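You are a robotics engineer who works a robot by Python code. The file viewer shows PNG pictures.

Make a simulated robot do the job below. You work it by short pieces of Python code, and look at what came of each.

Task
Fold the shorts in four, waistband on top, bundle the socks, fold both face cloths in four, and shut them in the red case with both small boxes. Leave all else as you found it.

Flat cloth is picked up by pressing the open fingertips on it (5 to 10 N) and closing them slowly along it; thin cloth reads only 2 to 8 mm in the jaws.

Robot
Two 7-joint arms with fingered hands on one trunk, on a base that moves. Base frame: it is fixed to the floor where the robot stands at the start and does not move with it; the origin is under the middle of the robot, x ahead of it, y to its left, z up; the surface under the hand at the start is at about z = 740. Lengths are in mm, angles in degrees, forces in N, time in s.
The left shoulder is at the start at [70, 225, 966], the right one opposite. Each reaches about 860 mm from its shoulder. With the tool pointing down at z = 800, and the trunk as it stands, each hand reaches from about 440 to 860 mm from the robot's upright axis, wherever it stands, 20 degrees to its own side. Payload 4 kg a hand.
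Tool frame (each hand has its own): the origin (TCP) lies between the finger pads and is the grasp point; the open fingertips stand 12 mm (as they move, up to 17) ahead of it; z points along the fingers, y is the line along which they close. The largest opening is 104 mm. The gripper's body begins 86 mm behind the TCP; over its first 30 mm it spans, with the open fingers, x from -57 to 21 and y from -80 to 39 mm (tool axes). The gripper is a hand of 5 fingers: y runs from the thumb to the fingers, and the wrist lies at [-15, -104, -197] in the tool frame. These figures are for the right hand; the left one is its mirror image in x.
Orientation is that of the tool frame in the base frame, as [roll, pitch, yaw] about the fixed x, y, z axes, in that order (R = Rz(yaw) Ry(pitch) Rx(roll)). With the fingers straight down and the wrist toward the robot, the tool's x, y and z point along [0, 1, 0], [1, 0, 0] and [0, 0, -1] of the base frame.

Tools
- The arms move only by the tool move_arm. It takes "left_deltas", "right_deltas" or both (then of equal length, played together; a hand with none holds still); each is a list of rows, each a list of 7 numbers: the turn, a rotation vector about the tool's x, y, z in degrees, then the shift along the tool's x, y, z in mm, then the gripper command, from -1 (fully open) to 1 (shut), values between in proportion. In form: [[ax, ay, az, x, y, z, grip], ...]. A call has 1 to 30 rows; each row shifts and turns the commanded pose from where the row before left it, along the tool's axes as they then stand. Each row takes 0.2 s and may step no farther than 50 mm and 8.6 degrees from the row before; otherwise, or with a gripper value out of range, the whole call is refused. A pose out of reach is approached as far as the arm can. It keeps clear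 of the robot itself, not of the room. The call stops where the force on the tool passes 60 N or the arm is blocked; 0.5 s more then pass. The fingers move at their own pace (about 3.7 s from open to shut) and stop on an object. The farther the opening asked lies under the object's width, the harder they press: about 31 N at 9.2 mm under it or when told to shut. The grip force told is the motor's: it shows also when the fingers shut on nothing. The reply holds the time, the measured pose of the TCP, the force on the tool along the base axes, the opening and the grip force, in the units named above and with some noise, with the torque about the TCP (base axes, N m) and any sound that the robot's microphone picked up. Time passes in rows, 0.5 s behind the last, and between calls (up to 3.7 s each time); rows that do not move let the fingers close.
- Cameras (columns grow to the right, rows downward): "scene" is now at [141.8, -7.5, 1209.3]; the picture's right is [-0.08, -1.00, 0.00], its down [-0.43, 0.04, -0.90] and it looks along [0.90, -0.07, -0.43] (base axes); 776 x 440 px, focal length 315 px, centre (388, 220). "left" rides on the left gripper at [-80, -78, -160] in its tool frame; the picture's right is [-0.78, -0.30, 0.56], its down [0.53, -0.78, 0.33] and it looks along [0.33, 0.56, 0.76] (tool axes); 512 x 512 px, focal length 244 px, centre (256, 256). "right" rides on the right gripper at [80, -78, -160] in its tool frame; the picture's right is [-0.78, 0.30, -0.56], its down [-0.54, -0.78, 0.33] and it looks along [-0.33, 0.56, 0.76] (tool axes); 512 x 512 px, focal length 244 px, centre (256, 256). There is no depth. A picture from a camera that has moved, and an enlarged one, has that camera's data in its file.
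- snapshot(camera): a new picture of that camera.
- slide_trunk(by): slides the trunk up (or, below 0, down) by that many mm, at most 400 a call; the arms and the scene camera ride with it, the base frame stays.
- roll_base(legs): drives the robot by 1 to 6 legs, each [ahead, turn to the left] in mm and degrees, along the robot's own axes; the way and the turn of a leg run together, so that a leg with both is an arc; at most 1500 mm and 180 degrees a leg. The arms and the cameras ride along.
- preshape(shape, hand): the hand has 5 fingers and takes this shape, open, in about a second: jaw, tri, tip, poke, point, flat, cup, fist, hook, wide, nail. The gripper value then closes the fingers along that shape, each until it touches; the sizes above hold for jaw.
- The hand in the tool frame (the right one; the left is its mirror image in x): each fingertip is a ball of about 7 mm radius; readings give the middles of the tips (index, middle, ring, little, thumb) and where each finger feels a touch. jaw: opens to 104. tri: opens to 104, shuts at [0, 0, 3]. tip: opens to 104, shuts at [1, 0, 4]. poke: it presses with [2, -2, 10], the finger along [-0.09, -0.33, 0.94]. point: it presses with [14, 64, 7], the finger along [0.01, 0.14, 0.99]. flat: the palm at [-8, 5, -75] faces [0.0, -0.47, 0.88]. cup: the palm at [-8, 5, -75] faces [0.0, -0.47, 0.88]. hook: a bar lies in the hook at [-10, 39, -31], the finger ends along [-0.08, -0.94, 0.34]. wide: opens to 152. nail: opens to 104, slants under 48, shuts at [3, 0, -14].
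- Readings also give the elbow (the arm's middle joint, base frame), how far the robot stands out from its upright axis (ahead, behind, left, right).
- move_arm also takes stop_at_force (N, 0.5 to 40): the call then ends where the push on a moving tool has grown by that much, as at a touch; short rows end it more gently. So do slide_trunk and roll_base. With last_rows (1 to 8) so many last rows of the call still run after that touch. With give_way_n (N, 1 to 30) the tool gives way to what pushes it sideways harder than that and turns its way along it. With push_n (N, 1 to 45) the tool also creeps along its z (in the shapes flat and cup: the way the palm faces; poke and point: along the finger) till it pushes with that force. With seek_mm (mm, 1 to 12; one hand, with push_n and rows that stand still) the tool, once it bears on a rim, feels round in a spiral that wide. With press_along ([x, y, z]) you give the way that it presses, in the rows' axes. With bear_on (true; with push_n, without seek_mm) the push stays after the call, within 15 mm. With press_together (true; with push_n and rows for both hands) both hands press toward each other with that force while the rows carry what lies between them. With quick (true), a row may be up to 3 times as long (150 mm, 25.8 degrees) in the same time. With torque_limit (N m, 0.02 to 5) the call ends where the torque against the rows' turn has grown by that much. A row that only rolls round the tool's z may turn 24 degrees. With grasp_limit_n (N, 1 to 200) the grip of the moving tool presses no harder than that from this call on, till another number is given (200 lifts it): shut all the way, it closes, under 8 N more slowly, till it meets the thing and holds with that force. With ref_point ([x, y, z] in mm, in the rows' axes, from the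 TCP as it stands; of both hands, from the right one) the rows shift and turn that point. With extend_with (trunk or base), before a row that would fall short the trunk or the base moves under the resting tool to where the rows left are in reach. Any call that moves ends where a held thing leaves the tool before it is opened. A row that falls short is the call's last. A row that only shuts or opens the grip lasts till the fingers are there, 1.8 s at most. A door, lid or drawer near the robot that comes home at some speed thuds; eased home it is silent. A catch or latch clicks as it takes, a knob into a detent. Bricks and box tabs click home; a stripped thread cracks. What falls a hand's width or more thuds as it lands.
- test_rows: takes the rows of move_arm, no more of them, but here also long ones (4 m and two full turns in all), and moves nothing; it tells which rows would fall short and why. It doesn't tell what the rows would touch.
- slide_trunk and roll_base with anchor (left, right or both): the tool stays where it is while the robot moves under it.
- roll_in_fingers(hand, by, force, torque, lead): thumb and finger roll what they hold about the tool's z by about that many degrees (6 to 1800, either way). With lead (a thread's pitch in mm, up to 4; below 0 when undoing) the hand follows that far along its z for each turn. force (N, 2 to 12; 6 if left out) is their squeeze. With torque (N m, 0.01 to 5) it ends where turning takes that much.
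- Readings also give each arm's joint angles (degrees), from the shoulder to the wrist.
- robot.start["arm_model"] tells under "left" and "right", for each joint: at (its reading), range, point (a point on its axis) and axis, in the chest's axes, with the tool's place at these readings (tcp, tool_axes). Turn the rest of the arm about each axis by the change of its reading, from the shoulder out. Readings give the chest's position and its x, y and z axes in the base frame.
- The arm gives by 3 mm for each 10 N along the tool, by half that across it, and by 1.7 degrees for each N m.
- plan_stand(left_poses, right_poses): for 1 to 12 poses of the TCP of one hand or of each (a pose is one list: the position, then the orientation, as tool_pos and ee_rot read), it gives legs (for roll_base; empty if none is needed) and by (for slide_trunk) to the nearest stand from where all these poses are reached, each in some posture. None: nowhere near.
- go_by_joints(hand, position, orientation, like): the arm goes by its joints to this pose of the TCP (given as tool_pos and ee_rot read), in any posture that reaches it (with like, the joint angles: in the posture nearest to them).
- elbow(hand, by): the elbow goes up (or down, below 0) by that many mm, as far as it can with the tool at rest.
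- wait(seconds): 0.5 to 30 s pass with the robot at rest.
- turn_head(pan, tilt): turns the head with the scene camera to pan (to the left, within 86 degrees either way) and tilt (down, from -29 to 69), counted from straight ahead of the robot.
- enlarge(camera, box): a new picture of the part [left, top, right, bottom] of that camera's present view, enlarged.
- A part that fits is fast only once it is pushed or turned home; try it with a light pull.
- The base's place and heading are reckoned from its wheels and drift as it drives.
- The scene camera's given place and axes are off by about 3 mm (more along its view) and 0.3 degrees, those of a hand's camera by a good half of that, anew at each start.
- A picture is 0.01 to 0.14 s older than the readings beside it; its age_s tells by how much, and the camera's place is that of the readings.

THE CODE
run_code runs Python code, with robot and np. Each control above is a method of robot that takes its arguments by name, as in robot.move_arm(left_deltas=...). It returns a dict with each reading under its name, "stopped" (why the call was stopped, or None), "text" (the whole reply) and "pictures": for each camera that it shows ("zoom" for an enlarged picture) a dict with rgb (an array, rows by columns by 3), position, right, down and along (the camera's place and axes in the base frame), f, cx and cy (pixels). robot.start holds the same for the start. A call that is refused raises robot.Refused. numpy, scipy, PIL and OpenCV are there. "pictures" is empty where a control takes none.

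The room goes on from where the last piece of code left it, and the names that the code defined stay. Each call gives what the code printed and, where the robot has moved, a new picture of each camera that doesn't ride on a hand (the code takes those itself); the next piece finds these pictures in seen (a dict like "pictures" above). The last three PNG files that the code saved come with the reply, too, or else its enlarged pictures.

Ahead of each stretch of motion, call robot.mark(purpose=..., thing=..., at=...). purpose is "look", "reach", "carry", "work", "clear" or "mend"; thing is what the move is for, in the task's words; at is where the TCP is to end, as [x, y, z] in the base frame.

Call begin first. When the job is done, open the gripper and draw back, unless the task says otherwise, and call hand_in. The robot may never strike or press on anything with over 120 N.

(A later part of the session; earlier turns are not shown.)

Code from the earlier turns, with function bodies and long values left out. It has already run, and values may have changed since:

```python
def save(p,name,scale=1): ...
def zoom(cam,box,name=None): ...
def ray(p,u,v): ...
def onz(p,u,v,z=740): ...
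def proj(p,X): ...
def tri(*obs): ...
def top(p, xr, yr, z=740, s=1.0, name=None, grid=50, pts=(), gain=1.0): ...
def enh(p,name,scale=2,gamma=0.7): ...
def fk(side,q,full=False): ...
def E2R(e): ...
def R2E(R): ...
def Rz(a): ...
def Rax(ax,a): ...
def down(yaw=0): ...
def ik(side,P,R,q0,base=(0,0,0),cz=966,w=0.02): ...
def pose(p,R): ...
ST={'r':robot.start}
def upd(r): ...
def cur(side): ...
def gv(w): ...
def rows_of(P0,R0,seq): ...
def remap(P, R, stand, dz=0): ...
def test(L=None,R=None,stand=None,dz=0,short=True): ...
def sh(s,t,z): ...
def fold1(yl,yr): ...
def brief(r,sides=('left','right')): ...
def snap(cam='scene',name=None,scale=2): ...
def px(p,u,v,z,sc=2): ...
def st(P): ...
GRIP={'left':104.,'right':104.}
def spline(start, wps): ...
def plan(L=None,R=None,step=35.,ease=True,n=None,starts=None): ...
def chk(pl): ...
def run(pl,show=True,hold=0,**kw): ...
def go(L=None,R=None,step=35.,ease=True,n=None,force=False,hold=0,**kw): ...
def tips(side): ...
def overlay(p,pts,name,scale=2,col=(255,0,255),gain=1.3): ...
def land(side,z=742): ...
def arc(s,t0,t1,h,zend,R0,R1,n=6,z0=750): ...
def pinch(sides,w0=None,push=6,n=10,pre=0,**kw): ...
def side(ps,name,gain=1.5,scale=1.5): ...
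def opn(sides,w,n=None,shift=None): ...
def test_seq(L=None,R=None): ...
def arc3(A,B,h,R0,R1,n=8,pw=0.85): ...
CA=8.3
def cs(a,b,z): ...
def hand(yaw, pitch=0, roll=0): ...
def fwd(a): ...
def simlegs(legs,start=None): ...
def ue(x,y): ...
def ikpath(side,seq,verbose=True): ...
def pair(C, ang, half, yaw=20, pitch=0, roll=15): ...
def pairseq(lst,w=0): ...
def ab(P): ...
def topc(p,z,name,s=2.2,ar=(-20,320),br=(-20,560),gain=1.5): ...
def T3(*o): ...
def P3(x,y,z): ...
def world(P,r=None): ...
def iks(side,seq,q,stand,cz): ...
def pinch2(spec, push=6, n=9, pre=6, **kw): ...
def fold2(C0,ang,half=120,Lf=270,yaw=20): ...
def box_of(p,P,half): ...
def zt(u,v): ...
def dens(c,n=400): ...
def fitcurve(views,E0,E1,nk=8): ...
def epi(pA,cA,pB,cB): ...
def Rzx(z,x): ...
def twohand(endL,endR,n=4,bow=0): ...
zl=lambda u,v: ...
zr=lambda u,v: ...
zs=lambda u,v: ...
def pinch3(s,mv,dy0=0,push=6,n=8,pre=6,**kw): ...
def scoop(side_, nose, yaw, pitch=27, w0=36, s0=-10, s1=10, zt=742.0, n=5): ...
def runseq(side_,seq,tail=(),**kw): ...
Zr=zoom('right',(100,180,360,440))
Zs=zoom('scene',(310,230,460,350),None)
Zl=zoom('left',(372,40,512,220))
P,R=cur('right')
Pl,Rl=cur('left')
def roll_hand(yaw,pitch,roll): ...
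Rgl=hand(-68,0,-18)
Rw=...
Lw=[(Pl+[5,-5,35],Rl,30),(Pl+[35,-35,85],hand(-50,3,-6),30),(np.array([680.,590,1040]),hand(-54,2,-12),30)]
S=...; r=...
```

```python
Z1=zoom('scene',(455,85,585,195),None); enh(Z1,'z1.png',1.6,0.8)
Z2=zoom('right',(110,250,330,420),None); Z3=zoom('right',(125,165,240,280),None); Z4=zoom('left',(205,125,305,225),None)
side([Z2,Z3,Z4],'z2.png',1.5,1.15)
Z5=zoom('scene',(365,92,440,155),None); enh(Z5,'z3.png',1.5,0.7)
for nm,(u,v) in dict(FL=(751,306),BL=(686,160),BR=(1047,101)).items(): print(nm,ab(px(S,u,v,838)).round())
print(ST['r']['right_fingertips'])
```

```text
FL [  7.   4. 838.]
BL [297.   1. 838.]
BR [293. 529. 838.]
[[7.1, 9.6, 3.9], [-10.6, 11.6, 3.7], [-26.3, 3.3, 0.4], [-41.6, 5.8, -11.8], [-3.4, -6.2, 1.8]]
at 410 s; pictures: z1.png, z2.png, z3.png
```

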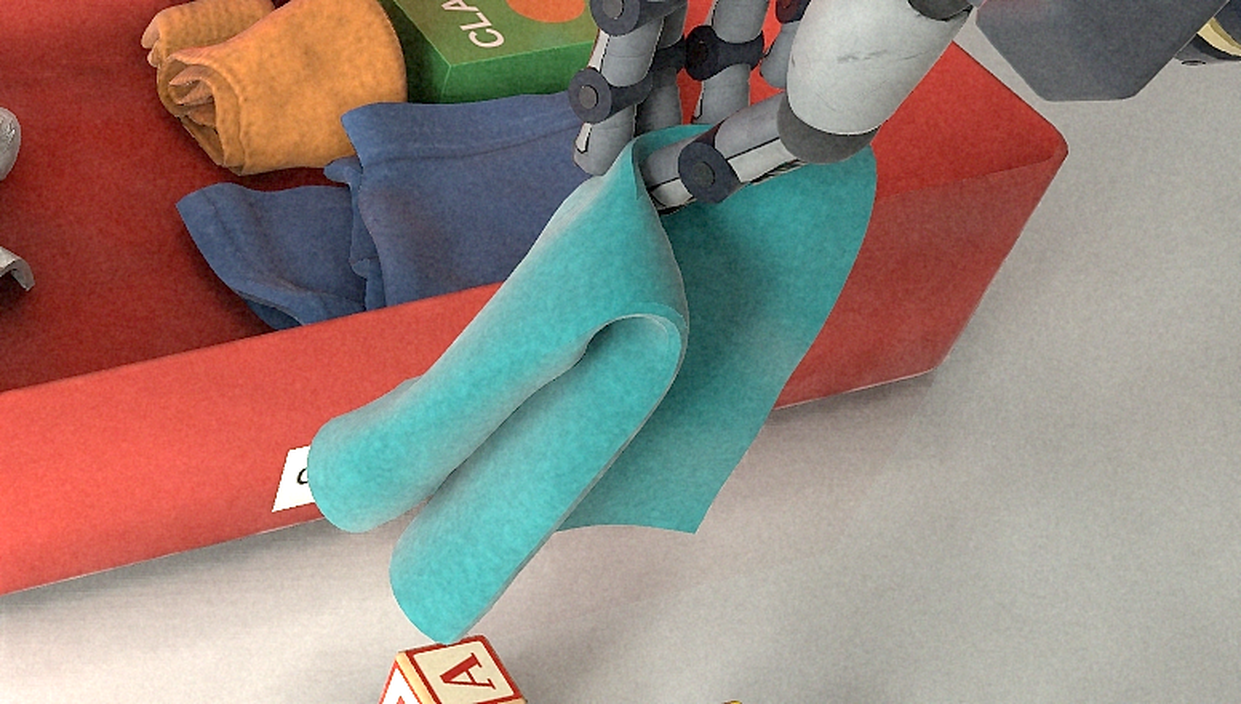

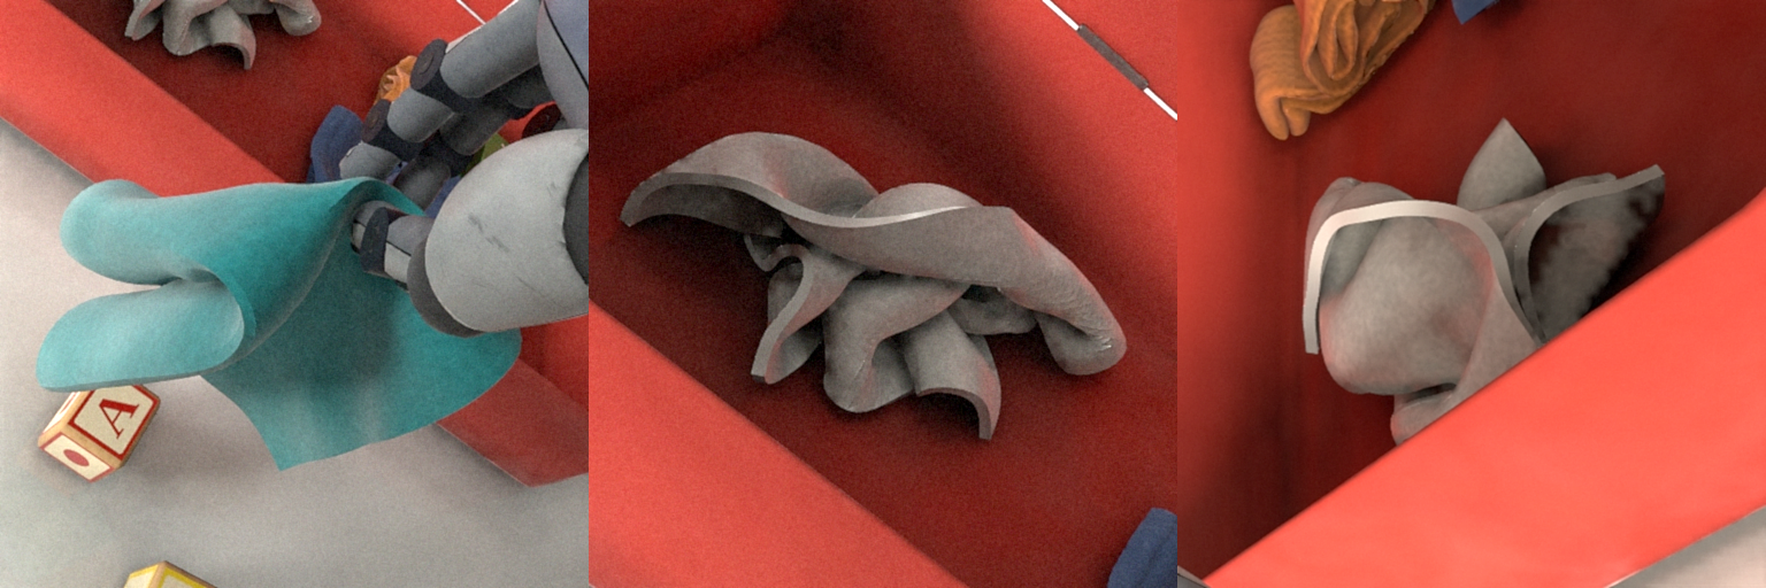

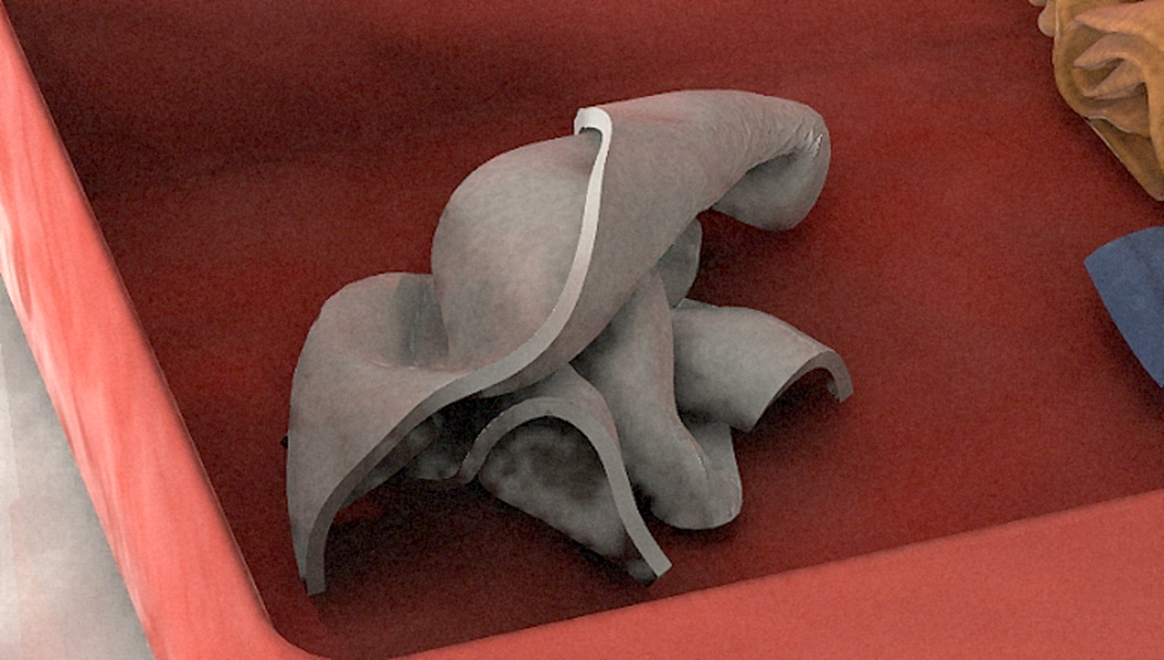

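```python
m=1.15
z3=lambda u,v:(Z3,(u-588.8)/m,v/m); z4=lambda u,v:(Z4,(u-1177.6)/m,v/m); z5=lambda u,v:(Z5,u/1.5,v/1.5)
Cg,e=tri(z5(664,571),z3(759,376),z4(1660,171)); print(Cg,ab(Cg).round(1),e)
X,e=tri(z5(612,455),z3(803,288),z4(1565,192)); print('upper edge',ab(X).round(1),e)
X,e=tri(z5(480,480),z4(1545,335)); print('lower edge',ab(X).round(1),e)
Rgl=hand(-66,0,-18)
Gg=Cg+Rz(CA)@np.array([20,4,3]); print(Gg,ab(Gg))
print(test(L=[(cs(75,55,900),Rgl),(Gg+[0,0,50],Rgl),(Gg,Rgl)]))
for nm,o in dict(cam=(-80,-78,-160),wrist=(15,-104,-197),body=(-21,-80,-86),body2=(-24,-60,-129)).items(): print(nm,ab(Gg+Rgl@np.array(o)).round())
```

```text
[804.2 217.2 764.4] [ 86. 113. 764.] [2.0, 0.9, 1.2]
upper edge [106. 105. 787.] [4.4, 3.6, 0.8]
lower edge [140.  86. 758.] [3.6, 3.6]
[823.41309098 224.04522718 767.4       ] [106. 109. 767.]
every row is in reach
cam [-36.  68. 895.]
wrist [ 33.  22. 959.]
body [ 39.  45. 843.]
body2 [ 29.  69. 883.]
at 410 s; pictures: scene
```

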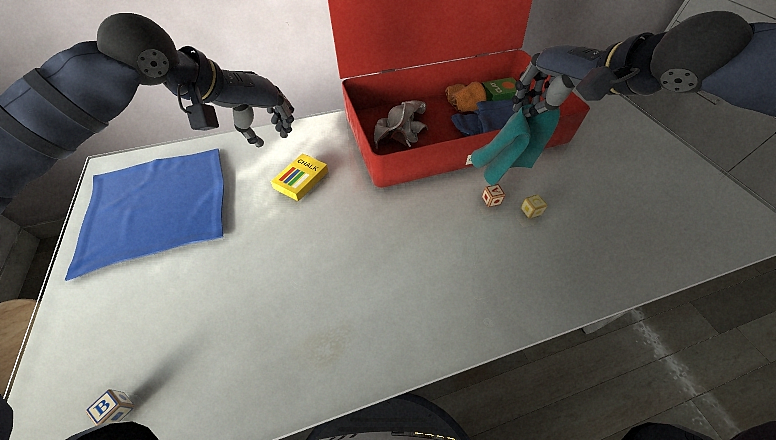

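```python
r=go(L=[(cs(55,-20,915),hand(-63,0,-15),30),(cs(82,85,880),Rgl,30),(Gg-Rgl[:,2]*42,Rgl,30)],step=34)
Ll=snap('left'); Z4=zoom('left',(190,200,390,400),None); Z3=zoom('right',(115,145,250,280),None); side([Z4,Z3],'z2.png',1.5,1.5)
overlay(Z4,[Gg,Cg]+list(tips('left')+Rgl[:,2]*42),'o.png',2)
print([ab(t).round() for t in tips('left')+Rgl[:,2]*42])
```

```text
t 413.5 stopped: None base [94.9, 386.9, -9.1] chest z 1080.6
  left pos [811.3, 218.7, 807.7] rot [-179.9, -17.9, 24.2] F [0.0, -0.4, 0.0] w 30.4 gf 0.1 elbow [512.0, 520.0, 1002.0] q [75.1, -1.5, -71.2, 41.9, 60.7, -51.0, -20.1]
  > left joints allow a turn about the tool's z of: [20.0, -80.0]
[array([108., 132., 761.]), array([123., 127., 767.]), array([137., 124., 777.]), array([148., 123., 792.]), array([100.,  87., 765.])]
at 414 s; pictures: scene, z2.png, o.png
```

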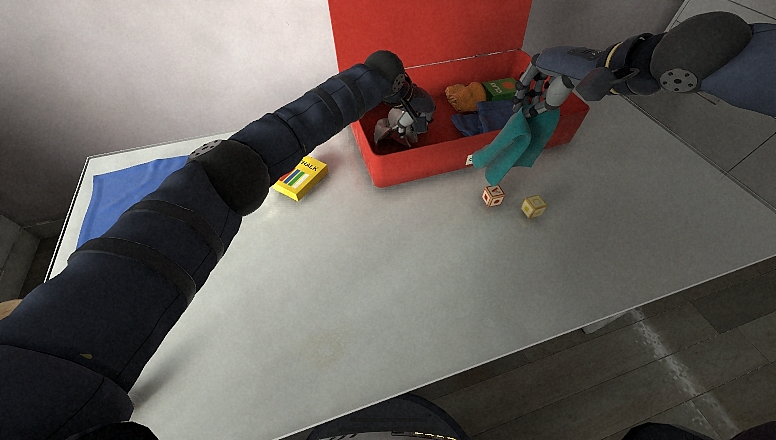

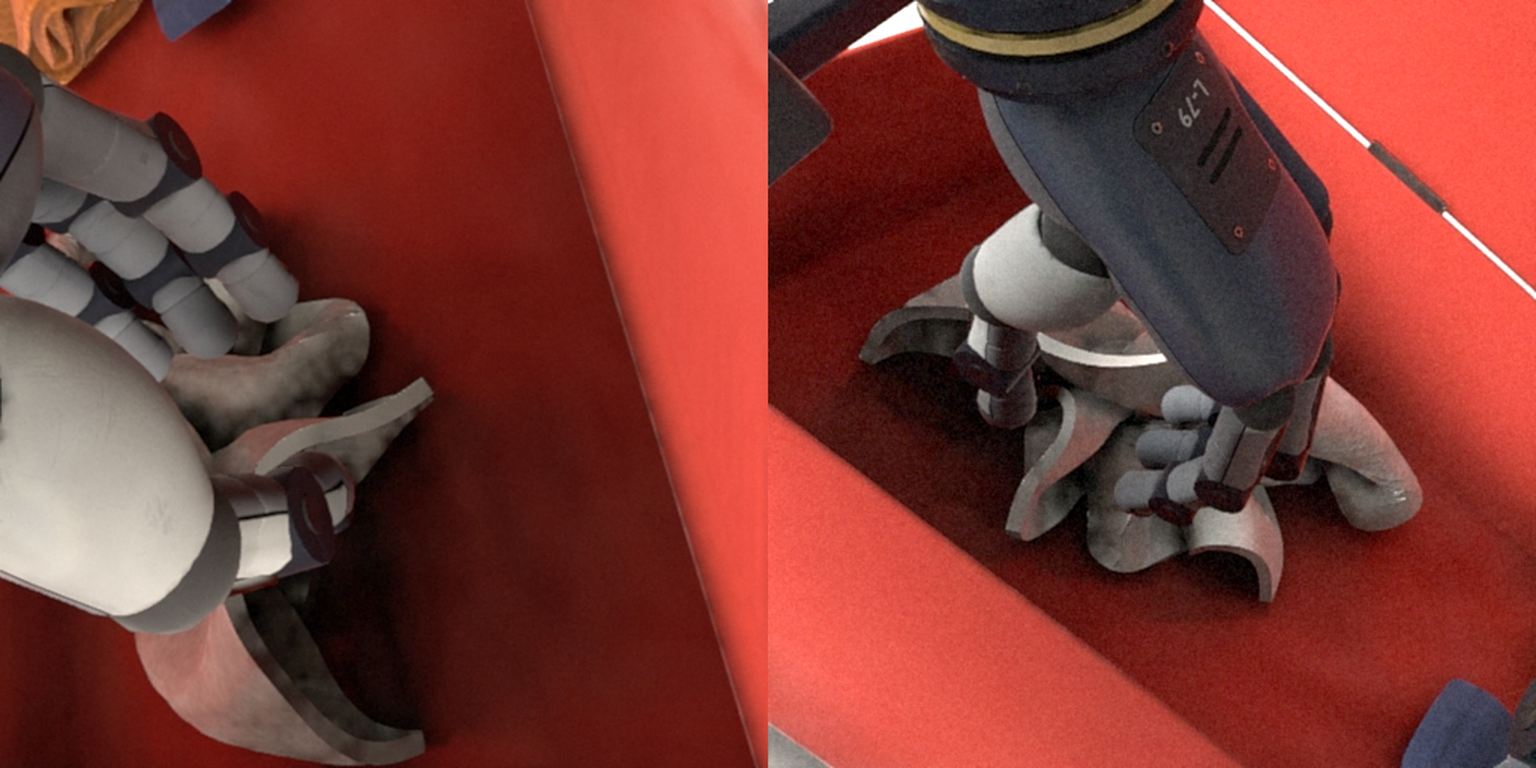

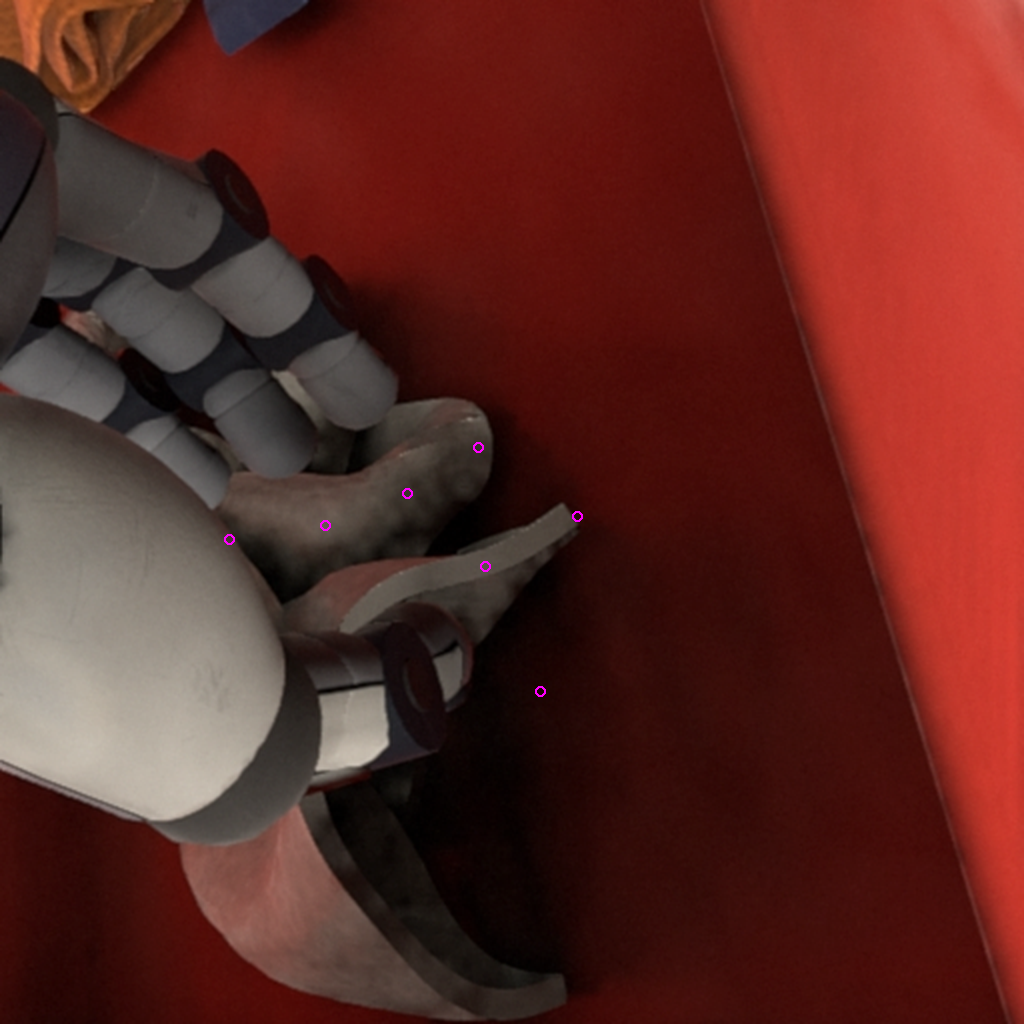

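```python
Gg2=cs(105,106,769)
r=go(L=[(Gg2,Rgl,25)],step=14)
r=robot.move_arm(left_deltas=[[0,0,0,0,0,0,1.0]]*2,grasp_limit_n=16); GRIP['left']=0; brief(r); print(r['left_fingertips'])
Z4=zoom('left',(190,200,390,400),None); Z3=zoom('right',(115,145,250,280),None); side([Z4,Z3],'z2.png',1.5,1.5)
```

```text
t 415.0 stopped: None base [94.9, 386.9, -9.1] chest z 1079.6
  left pos [823.3, 227.0, 768.5] rot [-179.9, -17.9, 23.8] F [1.0, -1.0, -0.7] w 26.3 gf 0.1 elbow [509.0, 510.0, 1001.0] q [75.5, -3.2, -80.0, 33.5, 71.6, -43.3, -26.1]
  > left joints allow a turn about the tool's z of: [0.0, -80.0]
t 417.2 stopped: None base [94.9, 386.9, -9.1] chest z 1079.6
  left pos [823.1, 226.7, 768.6] rot [-179.9, -17.9, 23.8] F [1.0, -1.0, -0.8] w 0.0 gf 16.2 elbow [509.0, 510.0, 1001.0] q [75.4, -3.2, -79.9, 33.5, 71.5, -43.3, -26.1]
  right pos [632.3, 71.1, 970.3] rot [162.5, 0.1, 107.9] F [0.0, -0.1, -1.2] w 4.7 gf 12.1 elbow [222.0, -154.0, 1156.0] q [122.2, 64.0, -120.6, 112.9, 75.6, -33.5, 32.8]
  > left_mean force: [1.07, -1.12, -0.8]
  > right_mean force: [0.01, -0.04, -1.23]
  > left joints allow a turn about the tool's z of: [0.0, -80.0]
[[-1.8, 3.1, 4.0], [10.6, 1.3, 6.1], [27.9, -0.3, 0.1], [42.7, 2.6, -11.6], [1.6, -10.6, 3.8]]
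at 417 s; pictures: scene, z2.png
```

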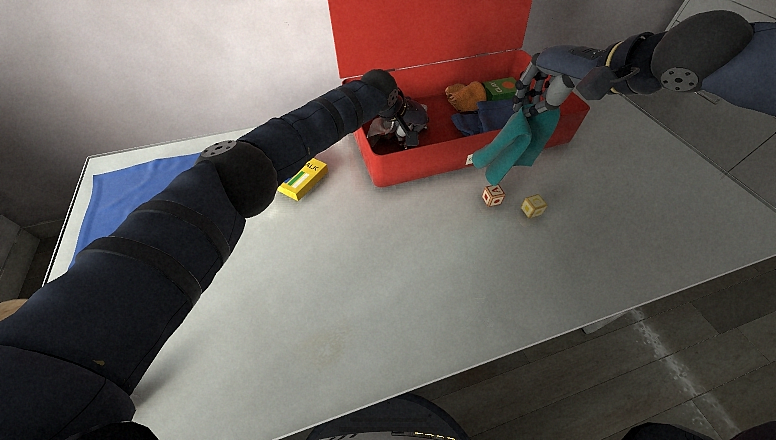

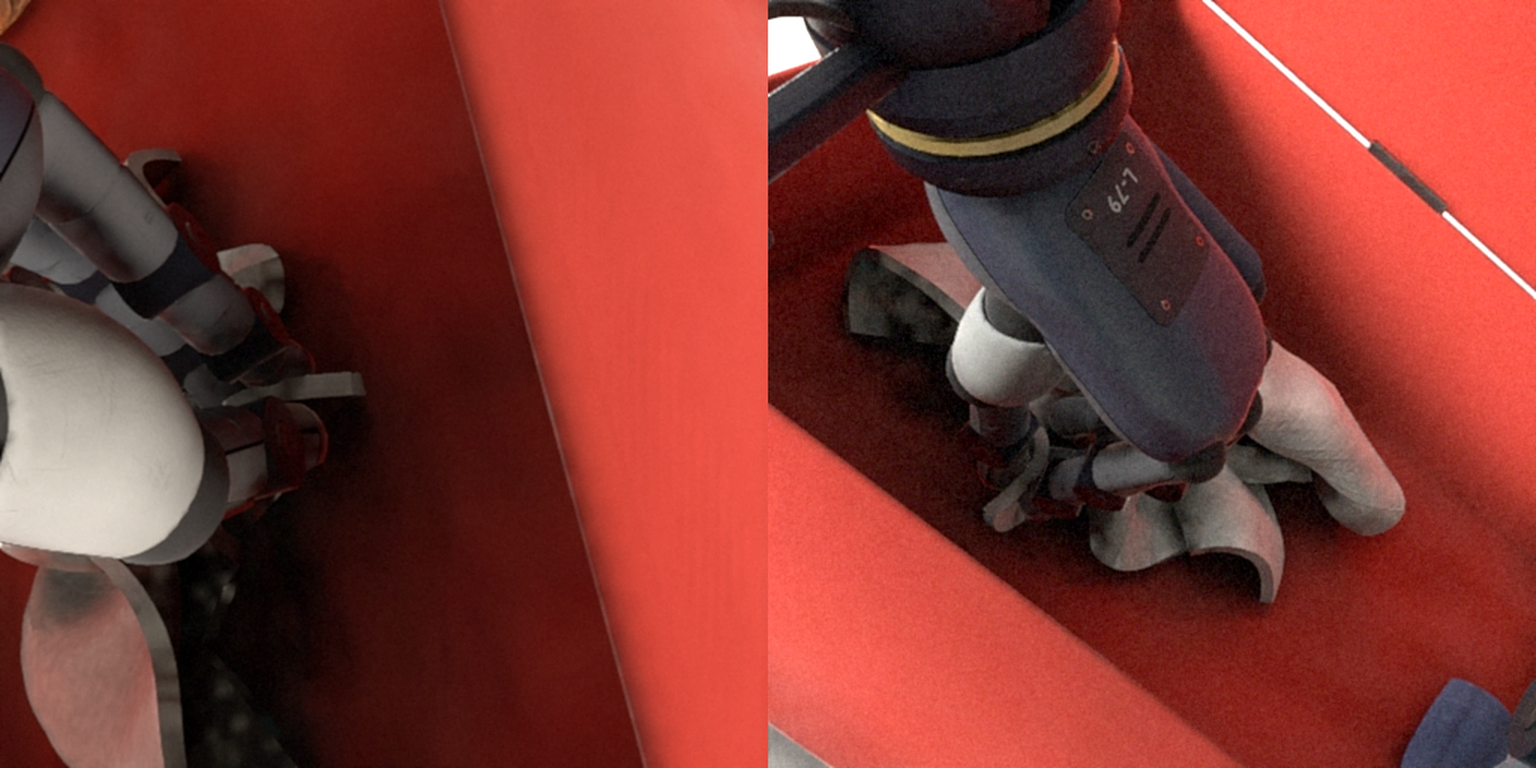

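```python
P,R=cur('left')
Lw=[(P+[0,0,60],R,0),(np.array([822.,235,980]),hand(-60,6,-20),0),(np.array([805.,265,1150]),hand(-52,18,-22),0),(np.array([790.,360,1205]),hand(-44,26,-16),0),(np.array([770.,500,1200]),hand(-36,28,-10),0)]
ikpath('left',Lw)
robot.mark(purpose='carry',thing='face cloth (grey)',at=[770,500,1200])
r=go(L=Lw[:3],step=32)
S=snap('scene','s.png',2); Ll=snap('left'); Rr=snap('right'); side([Ll,Rr],'z2.png',1.1,1.5)
```

```text
q [ 81.  -1. -79.  39.  72. -49. -23.] err 0.0 0.0 elbow [ 517.  521. 1029.] wrist [ 739.  303. 1021.]
q [ 92.   5. -77.  52.  68. -57.  -7.] err 0.0 0.0 elbow [ 527.  556. 1097.] wrist [ 714.  316. 1159.]
q [104.  12. -72.  63.  63. -64.   8.] err 0.0 0.0 elbow [ 518.  596. 1167.] wrist [ 661.  352. 1297.]
q [105.  27. -67.  78.  64. -66.  17.] err 0.0 0.0 elbow [ 506.  685. 1167.] wrist [ 634.  455. 1333.]
q [102.  48. -62.  91.  70. -67.  17.] err 0.0 0.0 elbow [ 461.  792. 1138.] wrist [ 609.  593. 1325.]
t 420.7 stopped: None base [94.9, 386.9, -9.1] chest z 1080.8
  left pos [803.1, 265.9, 1150.0] rot [160.2, -21.0, 45.2] F [-1.3, 0.6, -0.5] w 0.0 gf 15.5 elbow [520.0, 601.0, 1168.0] q [104.5, 12.6, -73.1, 65.1, 63.2, -63.4, 9.5]
  > left joints allow a turn about the tool's z of: [50.0, -100.0]
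at 422 s; pictures: scene, s.png, z2.png
```

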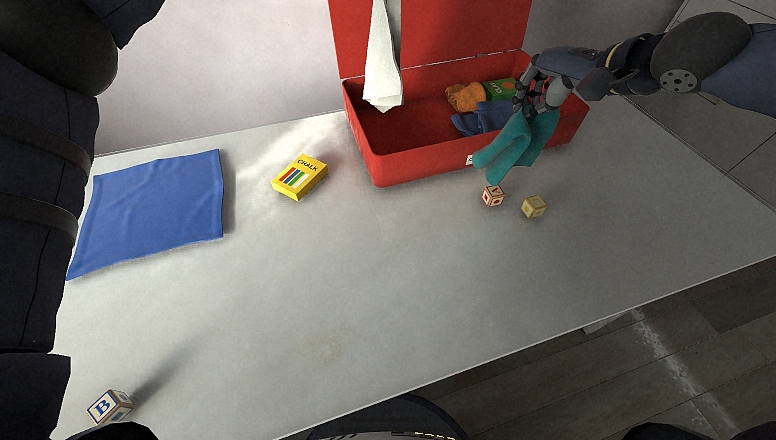

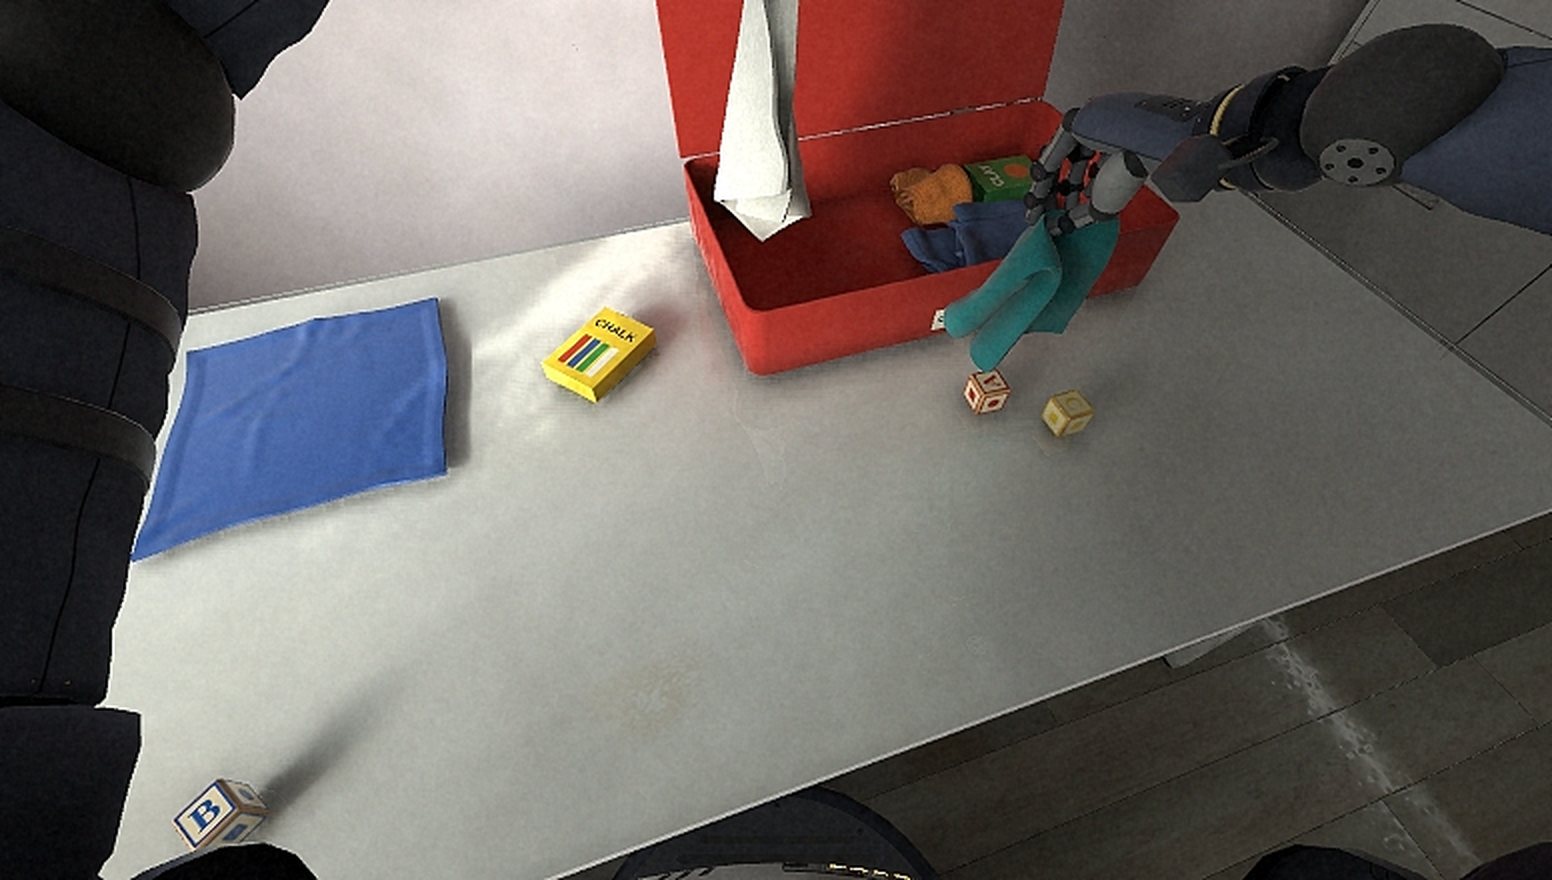

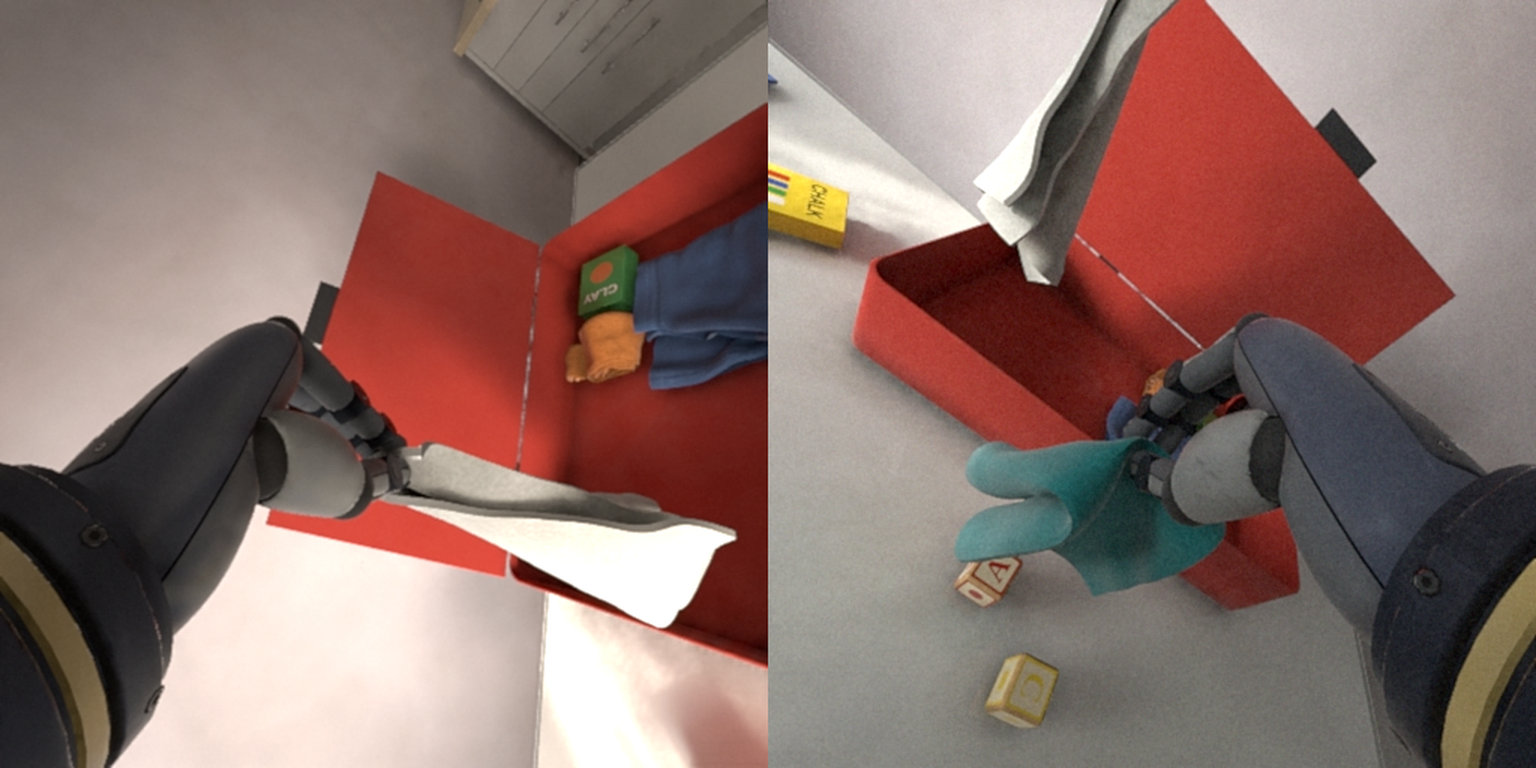

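```python
Z1=zoom('scene',(455,85,585,195),None); Z2=zoom('right',(110,250,330,420),None); enh(Z1,'z1.png',1.6,0.8); enh(Z2,'z2.png',2,0.8)
P,R=cur('right'); print(P,R.round(2))
print('white bottom',tri((S,762/2,240/2),(Rr,(1030-768)/1.5,281/1.5)))
```

```text
[632.3  71.4 970.2] [[-0.31  0.91  0.29]
 [ 0.95  0.29  0.09]
 [-0.    0.3  -0.95]]
white bottom (array([887.9, 277.4, 797.9]), [9.4, 9.4])
at 426 s; pictures: z1.png, z2.png
```

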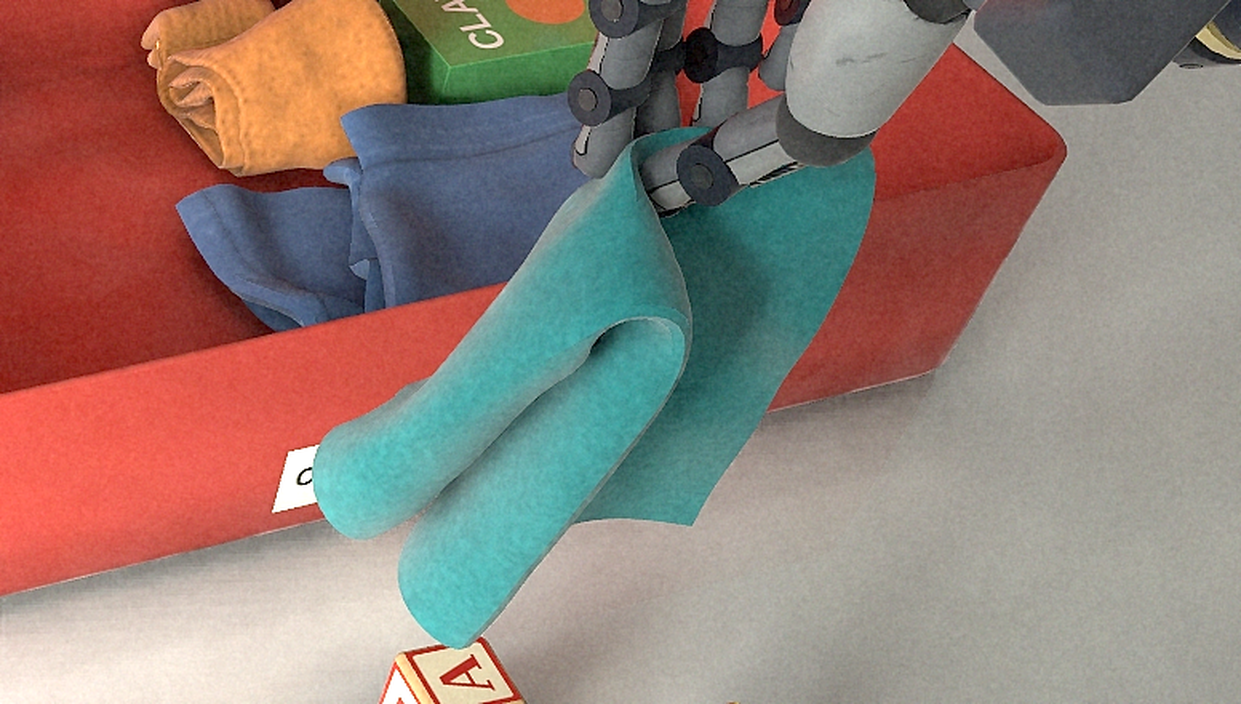

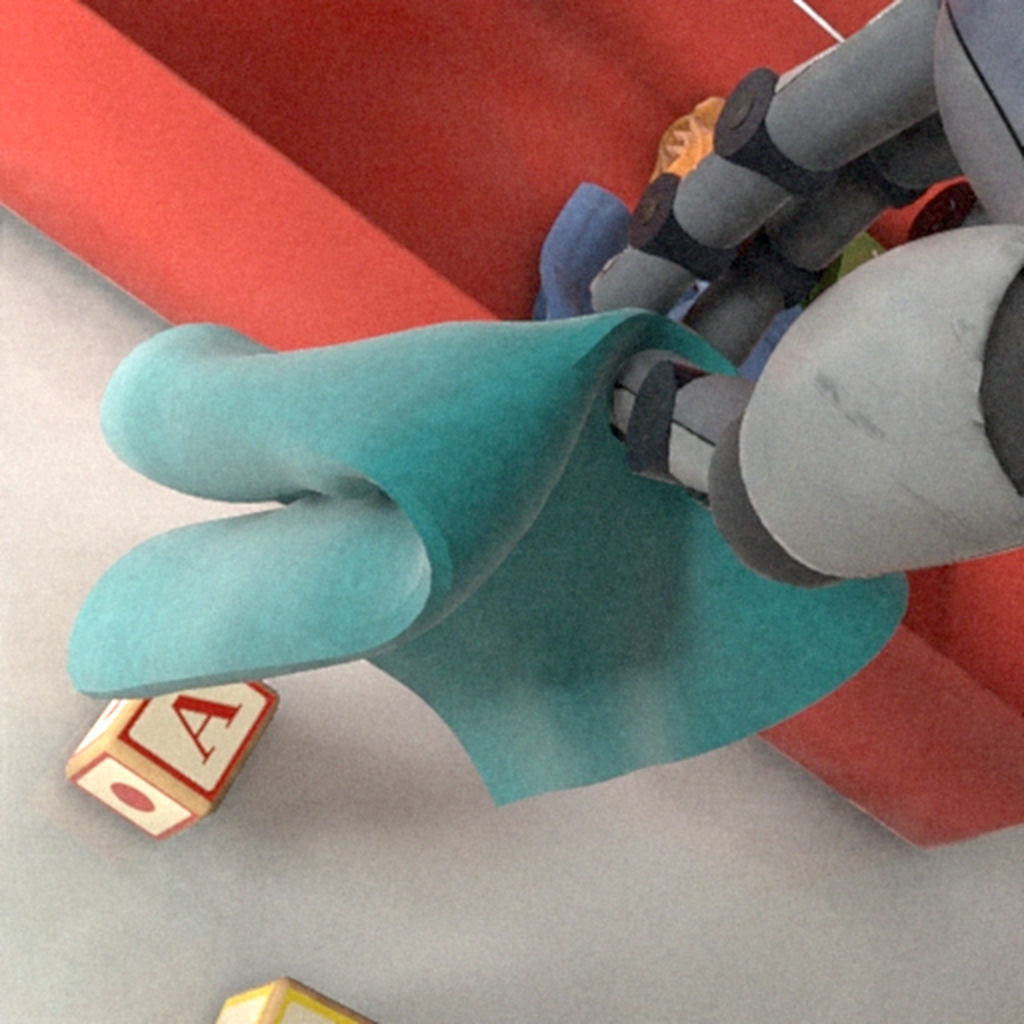

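```python
for nm,(a,b) in dict(freecorner=((692,525),(498,806)),F1bottom=((462,647),(88,695)),F1top=((330,520),(108,420)),spineL=((680,330),(440,560)),spineR=((875,165),(905,590))).items():
    X,e=tri((Z1,a[0]/1.6,a[1]/1.6),(Z2,b[0]/2,b[1]/2)); d=X-P
    print(nm,X,e,'rel fwd,left,up',(Rz(-18)@d).round())
```

```text
freecorner [ 6.371e+02 -3.000e-01  8.205e+02] [0.5, 0.5] rel fwd,left,up [ -18.  -70. -150.]
F1bottom [593.6  95.1 826. ] [0.1, 0.1] rel fwd,left,up [ -29.   34. -144.]
F1top [623.4 133.6 856.1] [0.3, 0.3] rel fwd,left,up [  11.   62. -114.]
spineL [588.6  76.2 949.8] [2.3, 2.3] rel fwd,left,up [-40.  18. -20.]
spineR [ 6.434e+02 -8.000e-01  9.556e+02] [5.8, 5.8] rel fwd,left,up [-12. -72. -15.]
at 426 s; pictures: none, as the robot has not moved
```

```python
Lw=[(np.array([798.,310,1195]),hand(-48,23,-19),0),(np.array([785.,440,1205]),hand(-38,26,-12),0)]
Rw=[(np.array([665.,110,1003]),hand(12,17,0),0),(cs(60,85,1010),hand(2,14,0),0)]
LAY=[(cs(88,62,960),hand(0,12,0),0),(cs(92,62,900),hand(0,8,0),0),(cs(128,62,850),hand(0,0,0),0),(cs(172,62,802),hand(1,-8,0),0),(cs(206,62,773),hand(3,-13,0),0)]
iks('right',LAY,np.array([90,30,-80,70,60,-50,30]),(95,387,22),1080)
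robot.mark(purpose='carry',thing='face cloth (teal)',at=cs(206,62,773).round().tolist())
r=go(L=Lw,R=Rw,step=28)
if r and not r['stopped']:
    r=robot.roll_base(legs=[[0,31]],anchor='right'); brief(r)
    r=robot.turn_head(pan=-28,tilt=50); upd(r)
    S=snap('scene','s.png',2); Ll=snap('left'); Rr=snap('right'); side([Ll,Rr],'z2.png',1.1,1.5)
    print(test(R=[(a,b) for a,b,_ in LAY]))
```

```text
q [ 89.  66. -80. 106.  49. -76.  64.] err 0.0 0.0 elbow [ 497.   -9. 1081.] wrist [ 656.  253. 1131.]
  q [ 84.  65. -82. 103.  48. -71.  66.] err 0.0 0.0 elbow [ 500.   -4. 1066.] wrist [ 672.  254. 1081.]
  q [ 81.  57. -83.  86.  55. -67.  57.] err 0.0 0.0 elbow [ 524.   31. 1052.] wrist [ 734.  259. 1047.]
  q [ 79.  45. -82.  62.  64. -64.  42.] err 0.0 0.0 elbow [ 551.   90. 1034.] wrist [ 807.  264. 1012.]
  q [ 78.  32. -78.  33.  71. -62.  22.] err 0.0 0.0 elbow [ 567.  167. 1023.] wrist [859. 267. 989.]
t 428.6 stopped: None base [94.9, 386.9, -9.1] chest z 1080.3
  left pos [784.2, 440.5, 1205.1] rot [153.7, -10.6, 57.2] F [1.4, -2.9, -0.6] w 0.0 gf 16.0 elbow [487.0, 744.0, 1159.0] q [105.1, 38.1, -65.5, 84.3, 68.0, -68.4, 17.7]
  right pos [774.8, 242.1, 1009.8] rot [165.9, 0.0, 92.0] F [1.1, -1.0, -0.9] w 4.4 gf 11.9 elbow [398.0, 14.0, 1214.0] q [116.3, 19.9, -113.1, 81.8, 71.6, -49.2, 64.0]
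  > left joints allow a turn about the tool's z of: [80.0, -140.0]
  > right joints allow a turn about the tool's z of: [100.0, -90.0]
t 433.9 stopped: None base [97.3, 386.6, 21.9] chest z 1080.7
  left pos [656.8, 790.2, 1205.0] rot [153.8, -10.8, 88.6] F [1.2, -0.3, -0.9] w 0.0 gf 15.7 elbow [246.0, 895.0, 1158.0] q [104.7, 37.8, -65.1, 84.2, 67.6, -68.8, 17.5]
  right pos [775.8, 246.0, 1009.8] rot [166.0, 0.2, 92.5] F [1.1, -0.6, -2.1] w 4.4 gf 12.3 elbow [458.0, -35.0, 1162.0] q [132.4, 69.2, -123.1, 111.5, 59.7, -66.9, 67.2]
every row is in reach
at 437 s; pictures: scene, s.png, z2.png
```

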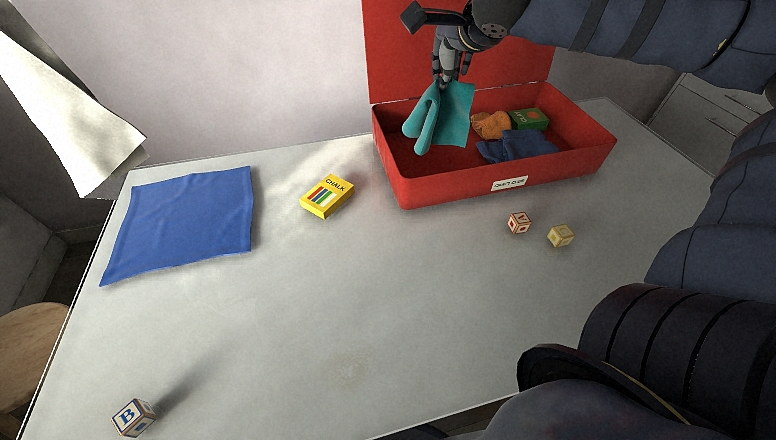

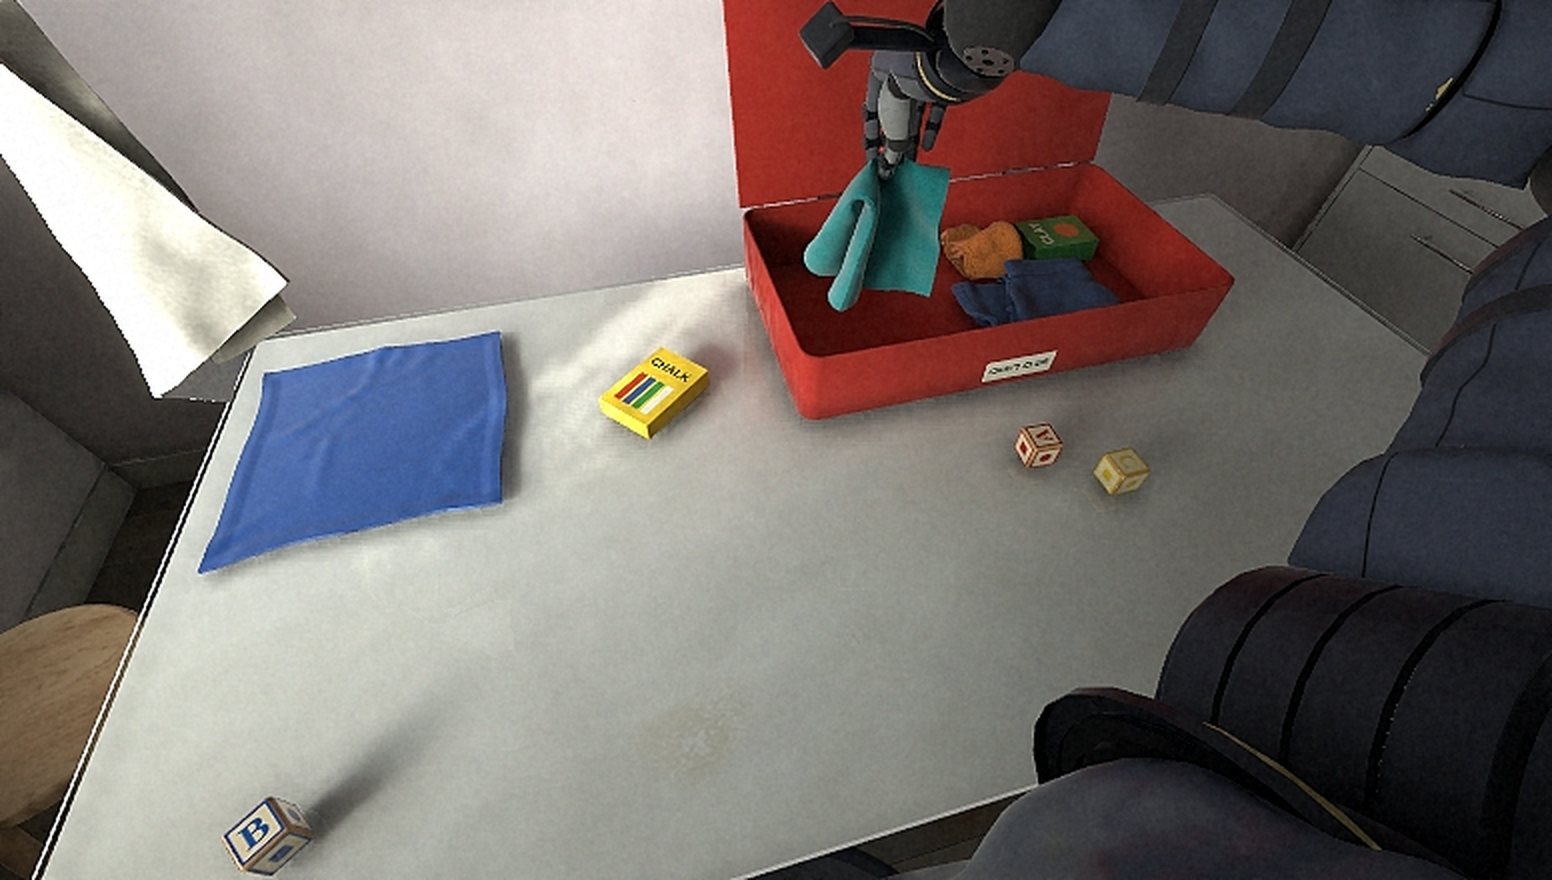

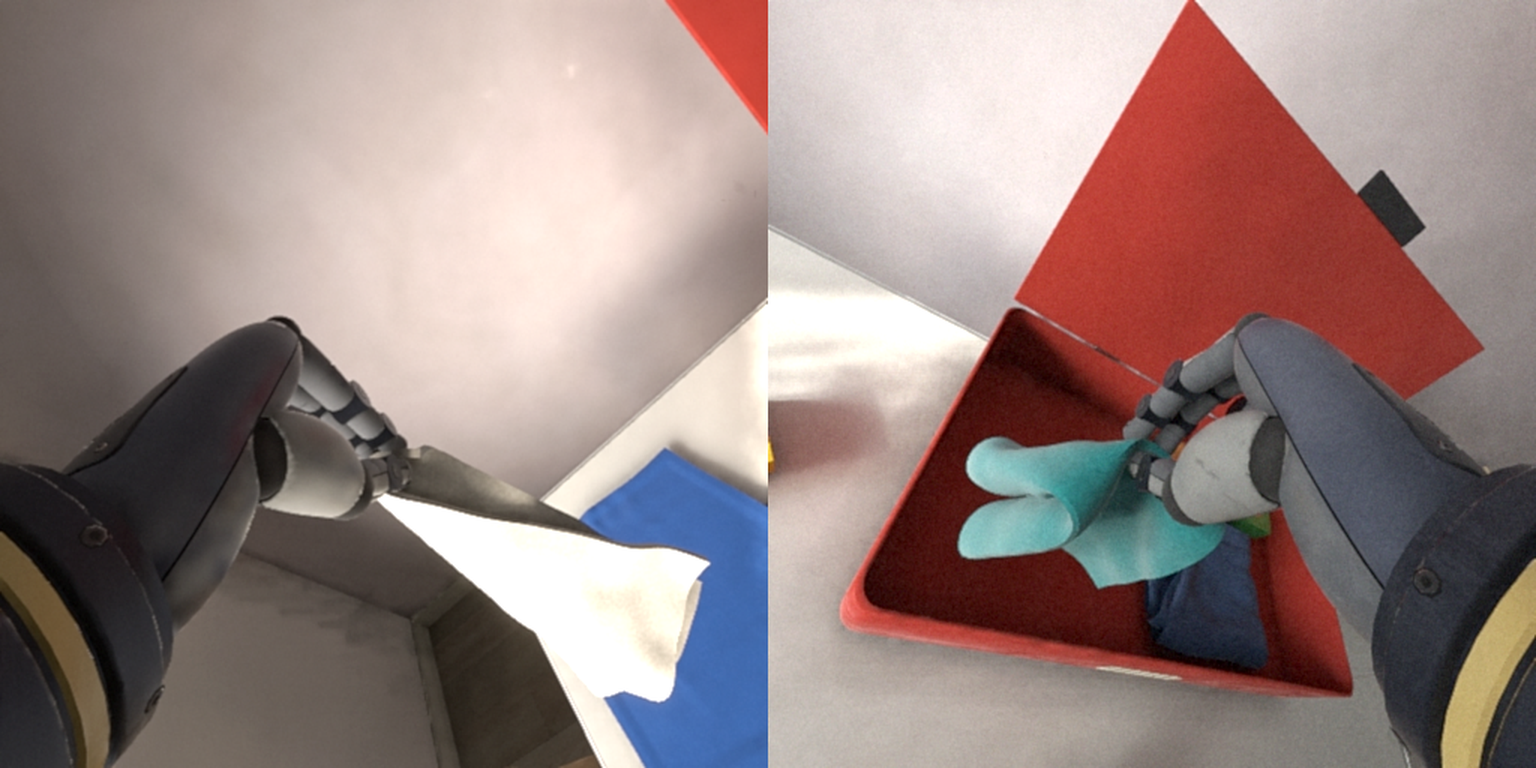

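```python
for nm,(u,v) in dict(FL=(808,357),BL=(743,210),BR=(1100,165),FR=(1233,282)).items(): print(nm,ab(px(S,u,v,838)).round())
bb=74
LAY=[(cs(76,bb+4,960),hand(0,12,0),0),(cs(90,bb,902),hand(-2,8,0),0),(cs(130,bb,852),hand(-2,0,0),0),(cs(174,bb-2,806),hand(0,-8,0),0),(cs(207,bb-4,778),hand(2,-13,0),0)]
r=go(R=LAY,step=22,hold=1)
Rr=snap('right'); Z2=zoom('right',(90,230,370,510),None); side([Rr,Z2],'z2.png',1.3,1.5)
Z1=zoom('scene',(365,85,505,190),None); enh(Z1,'z1.png',1.7,0.75)
```

```text
FL [  0.   1. 838.]
BL [300.  -5. 838.]
BR [294. 530. 838.]
FR [  3. 522. 838.]
t 440.5 stopped: None base [97.3, 386.5, 21.9] chest z 1081.2
  right pos [918.0, 277.1, 777.9] rot [-167.1, -0.1, 92.1] F [-1.1, 0.1, 0.1] w 4.4 gf 11.9 elbow [573.0, 164.0, 1062.0] q [87.7, 32.5, -111.2, 34.1, 98.0, -53.6, 24.2]
  > right joints allow a turn about the tool's z of: [30.0, -20.0]
at 441 s; pictures: scene, z2.png, z1.png
```

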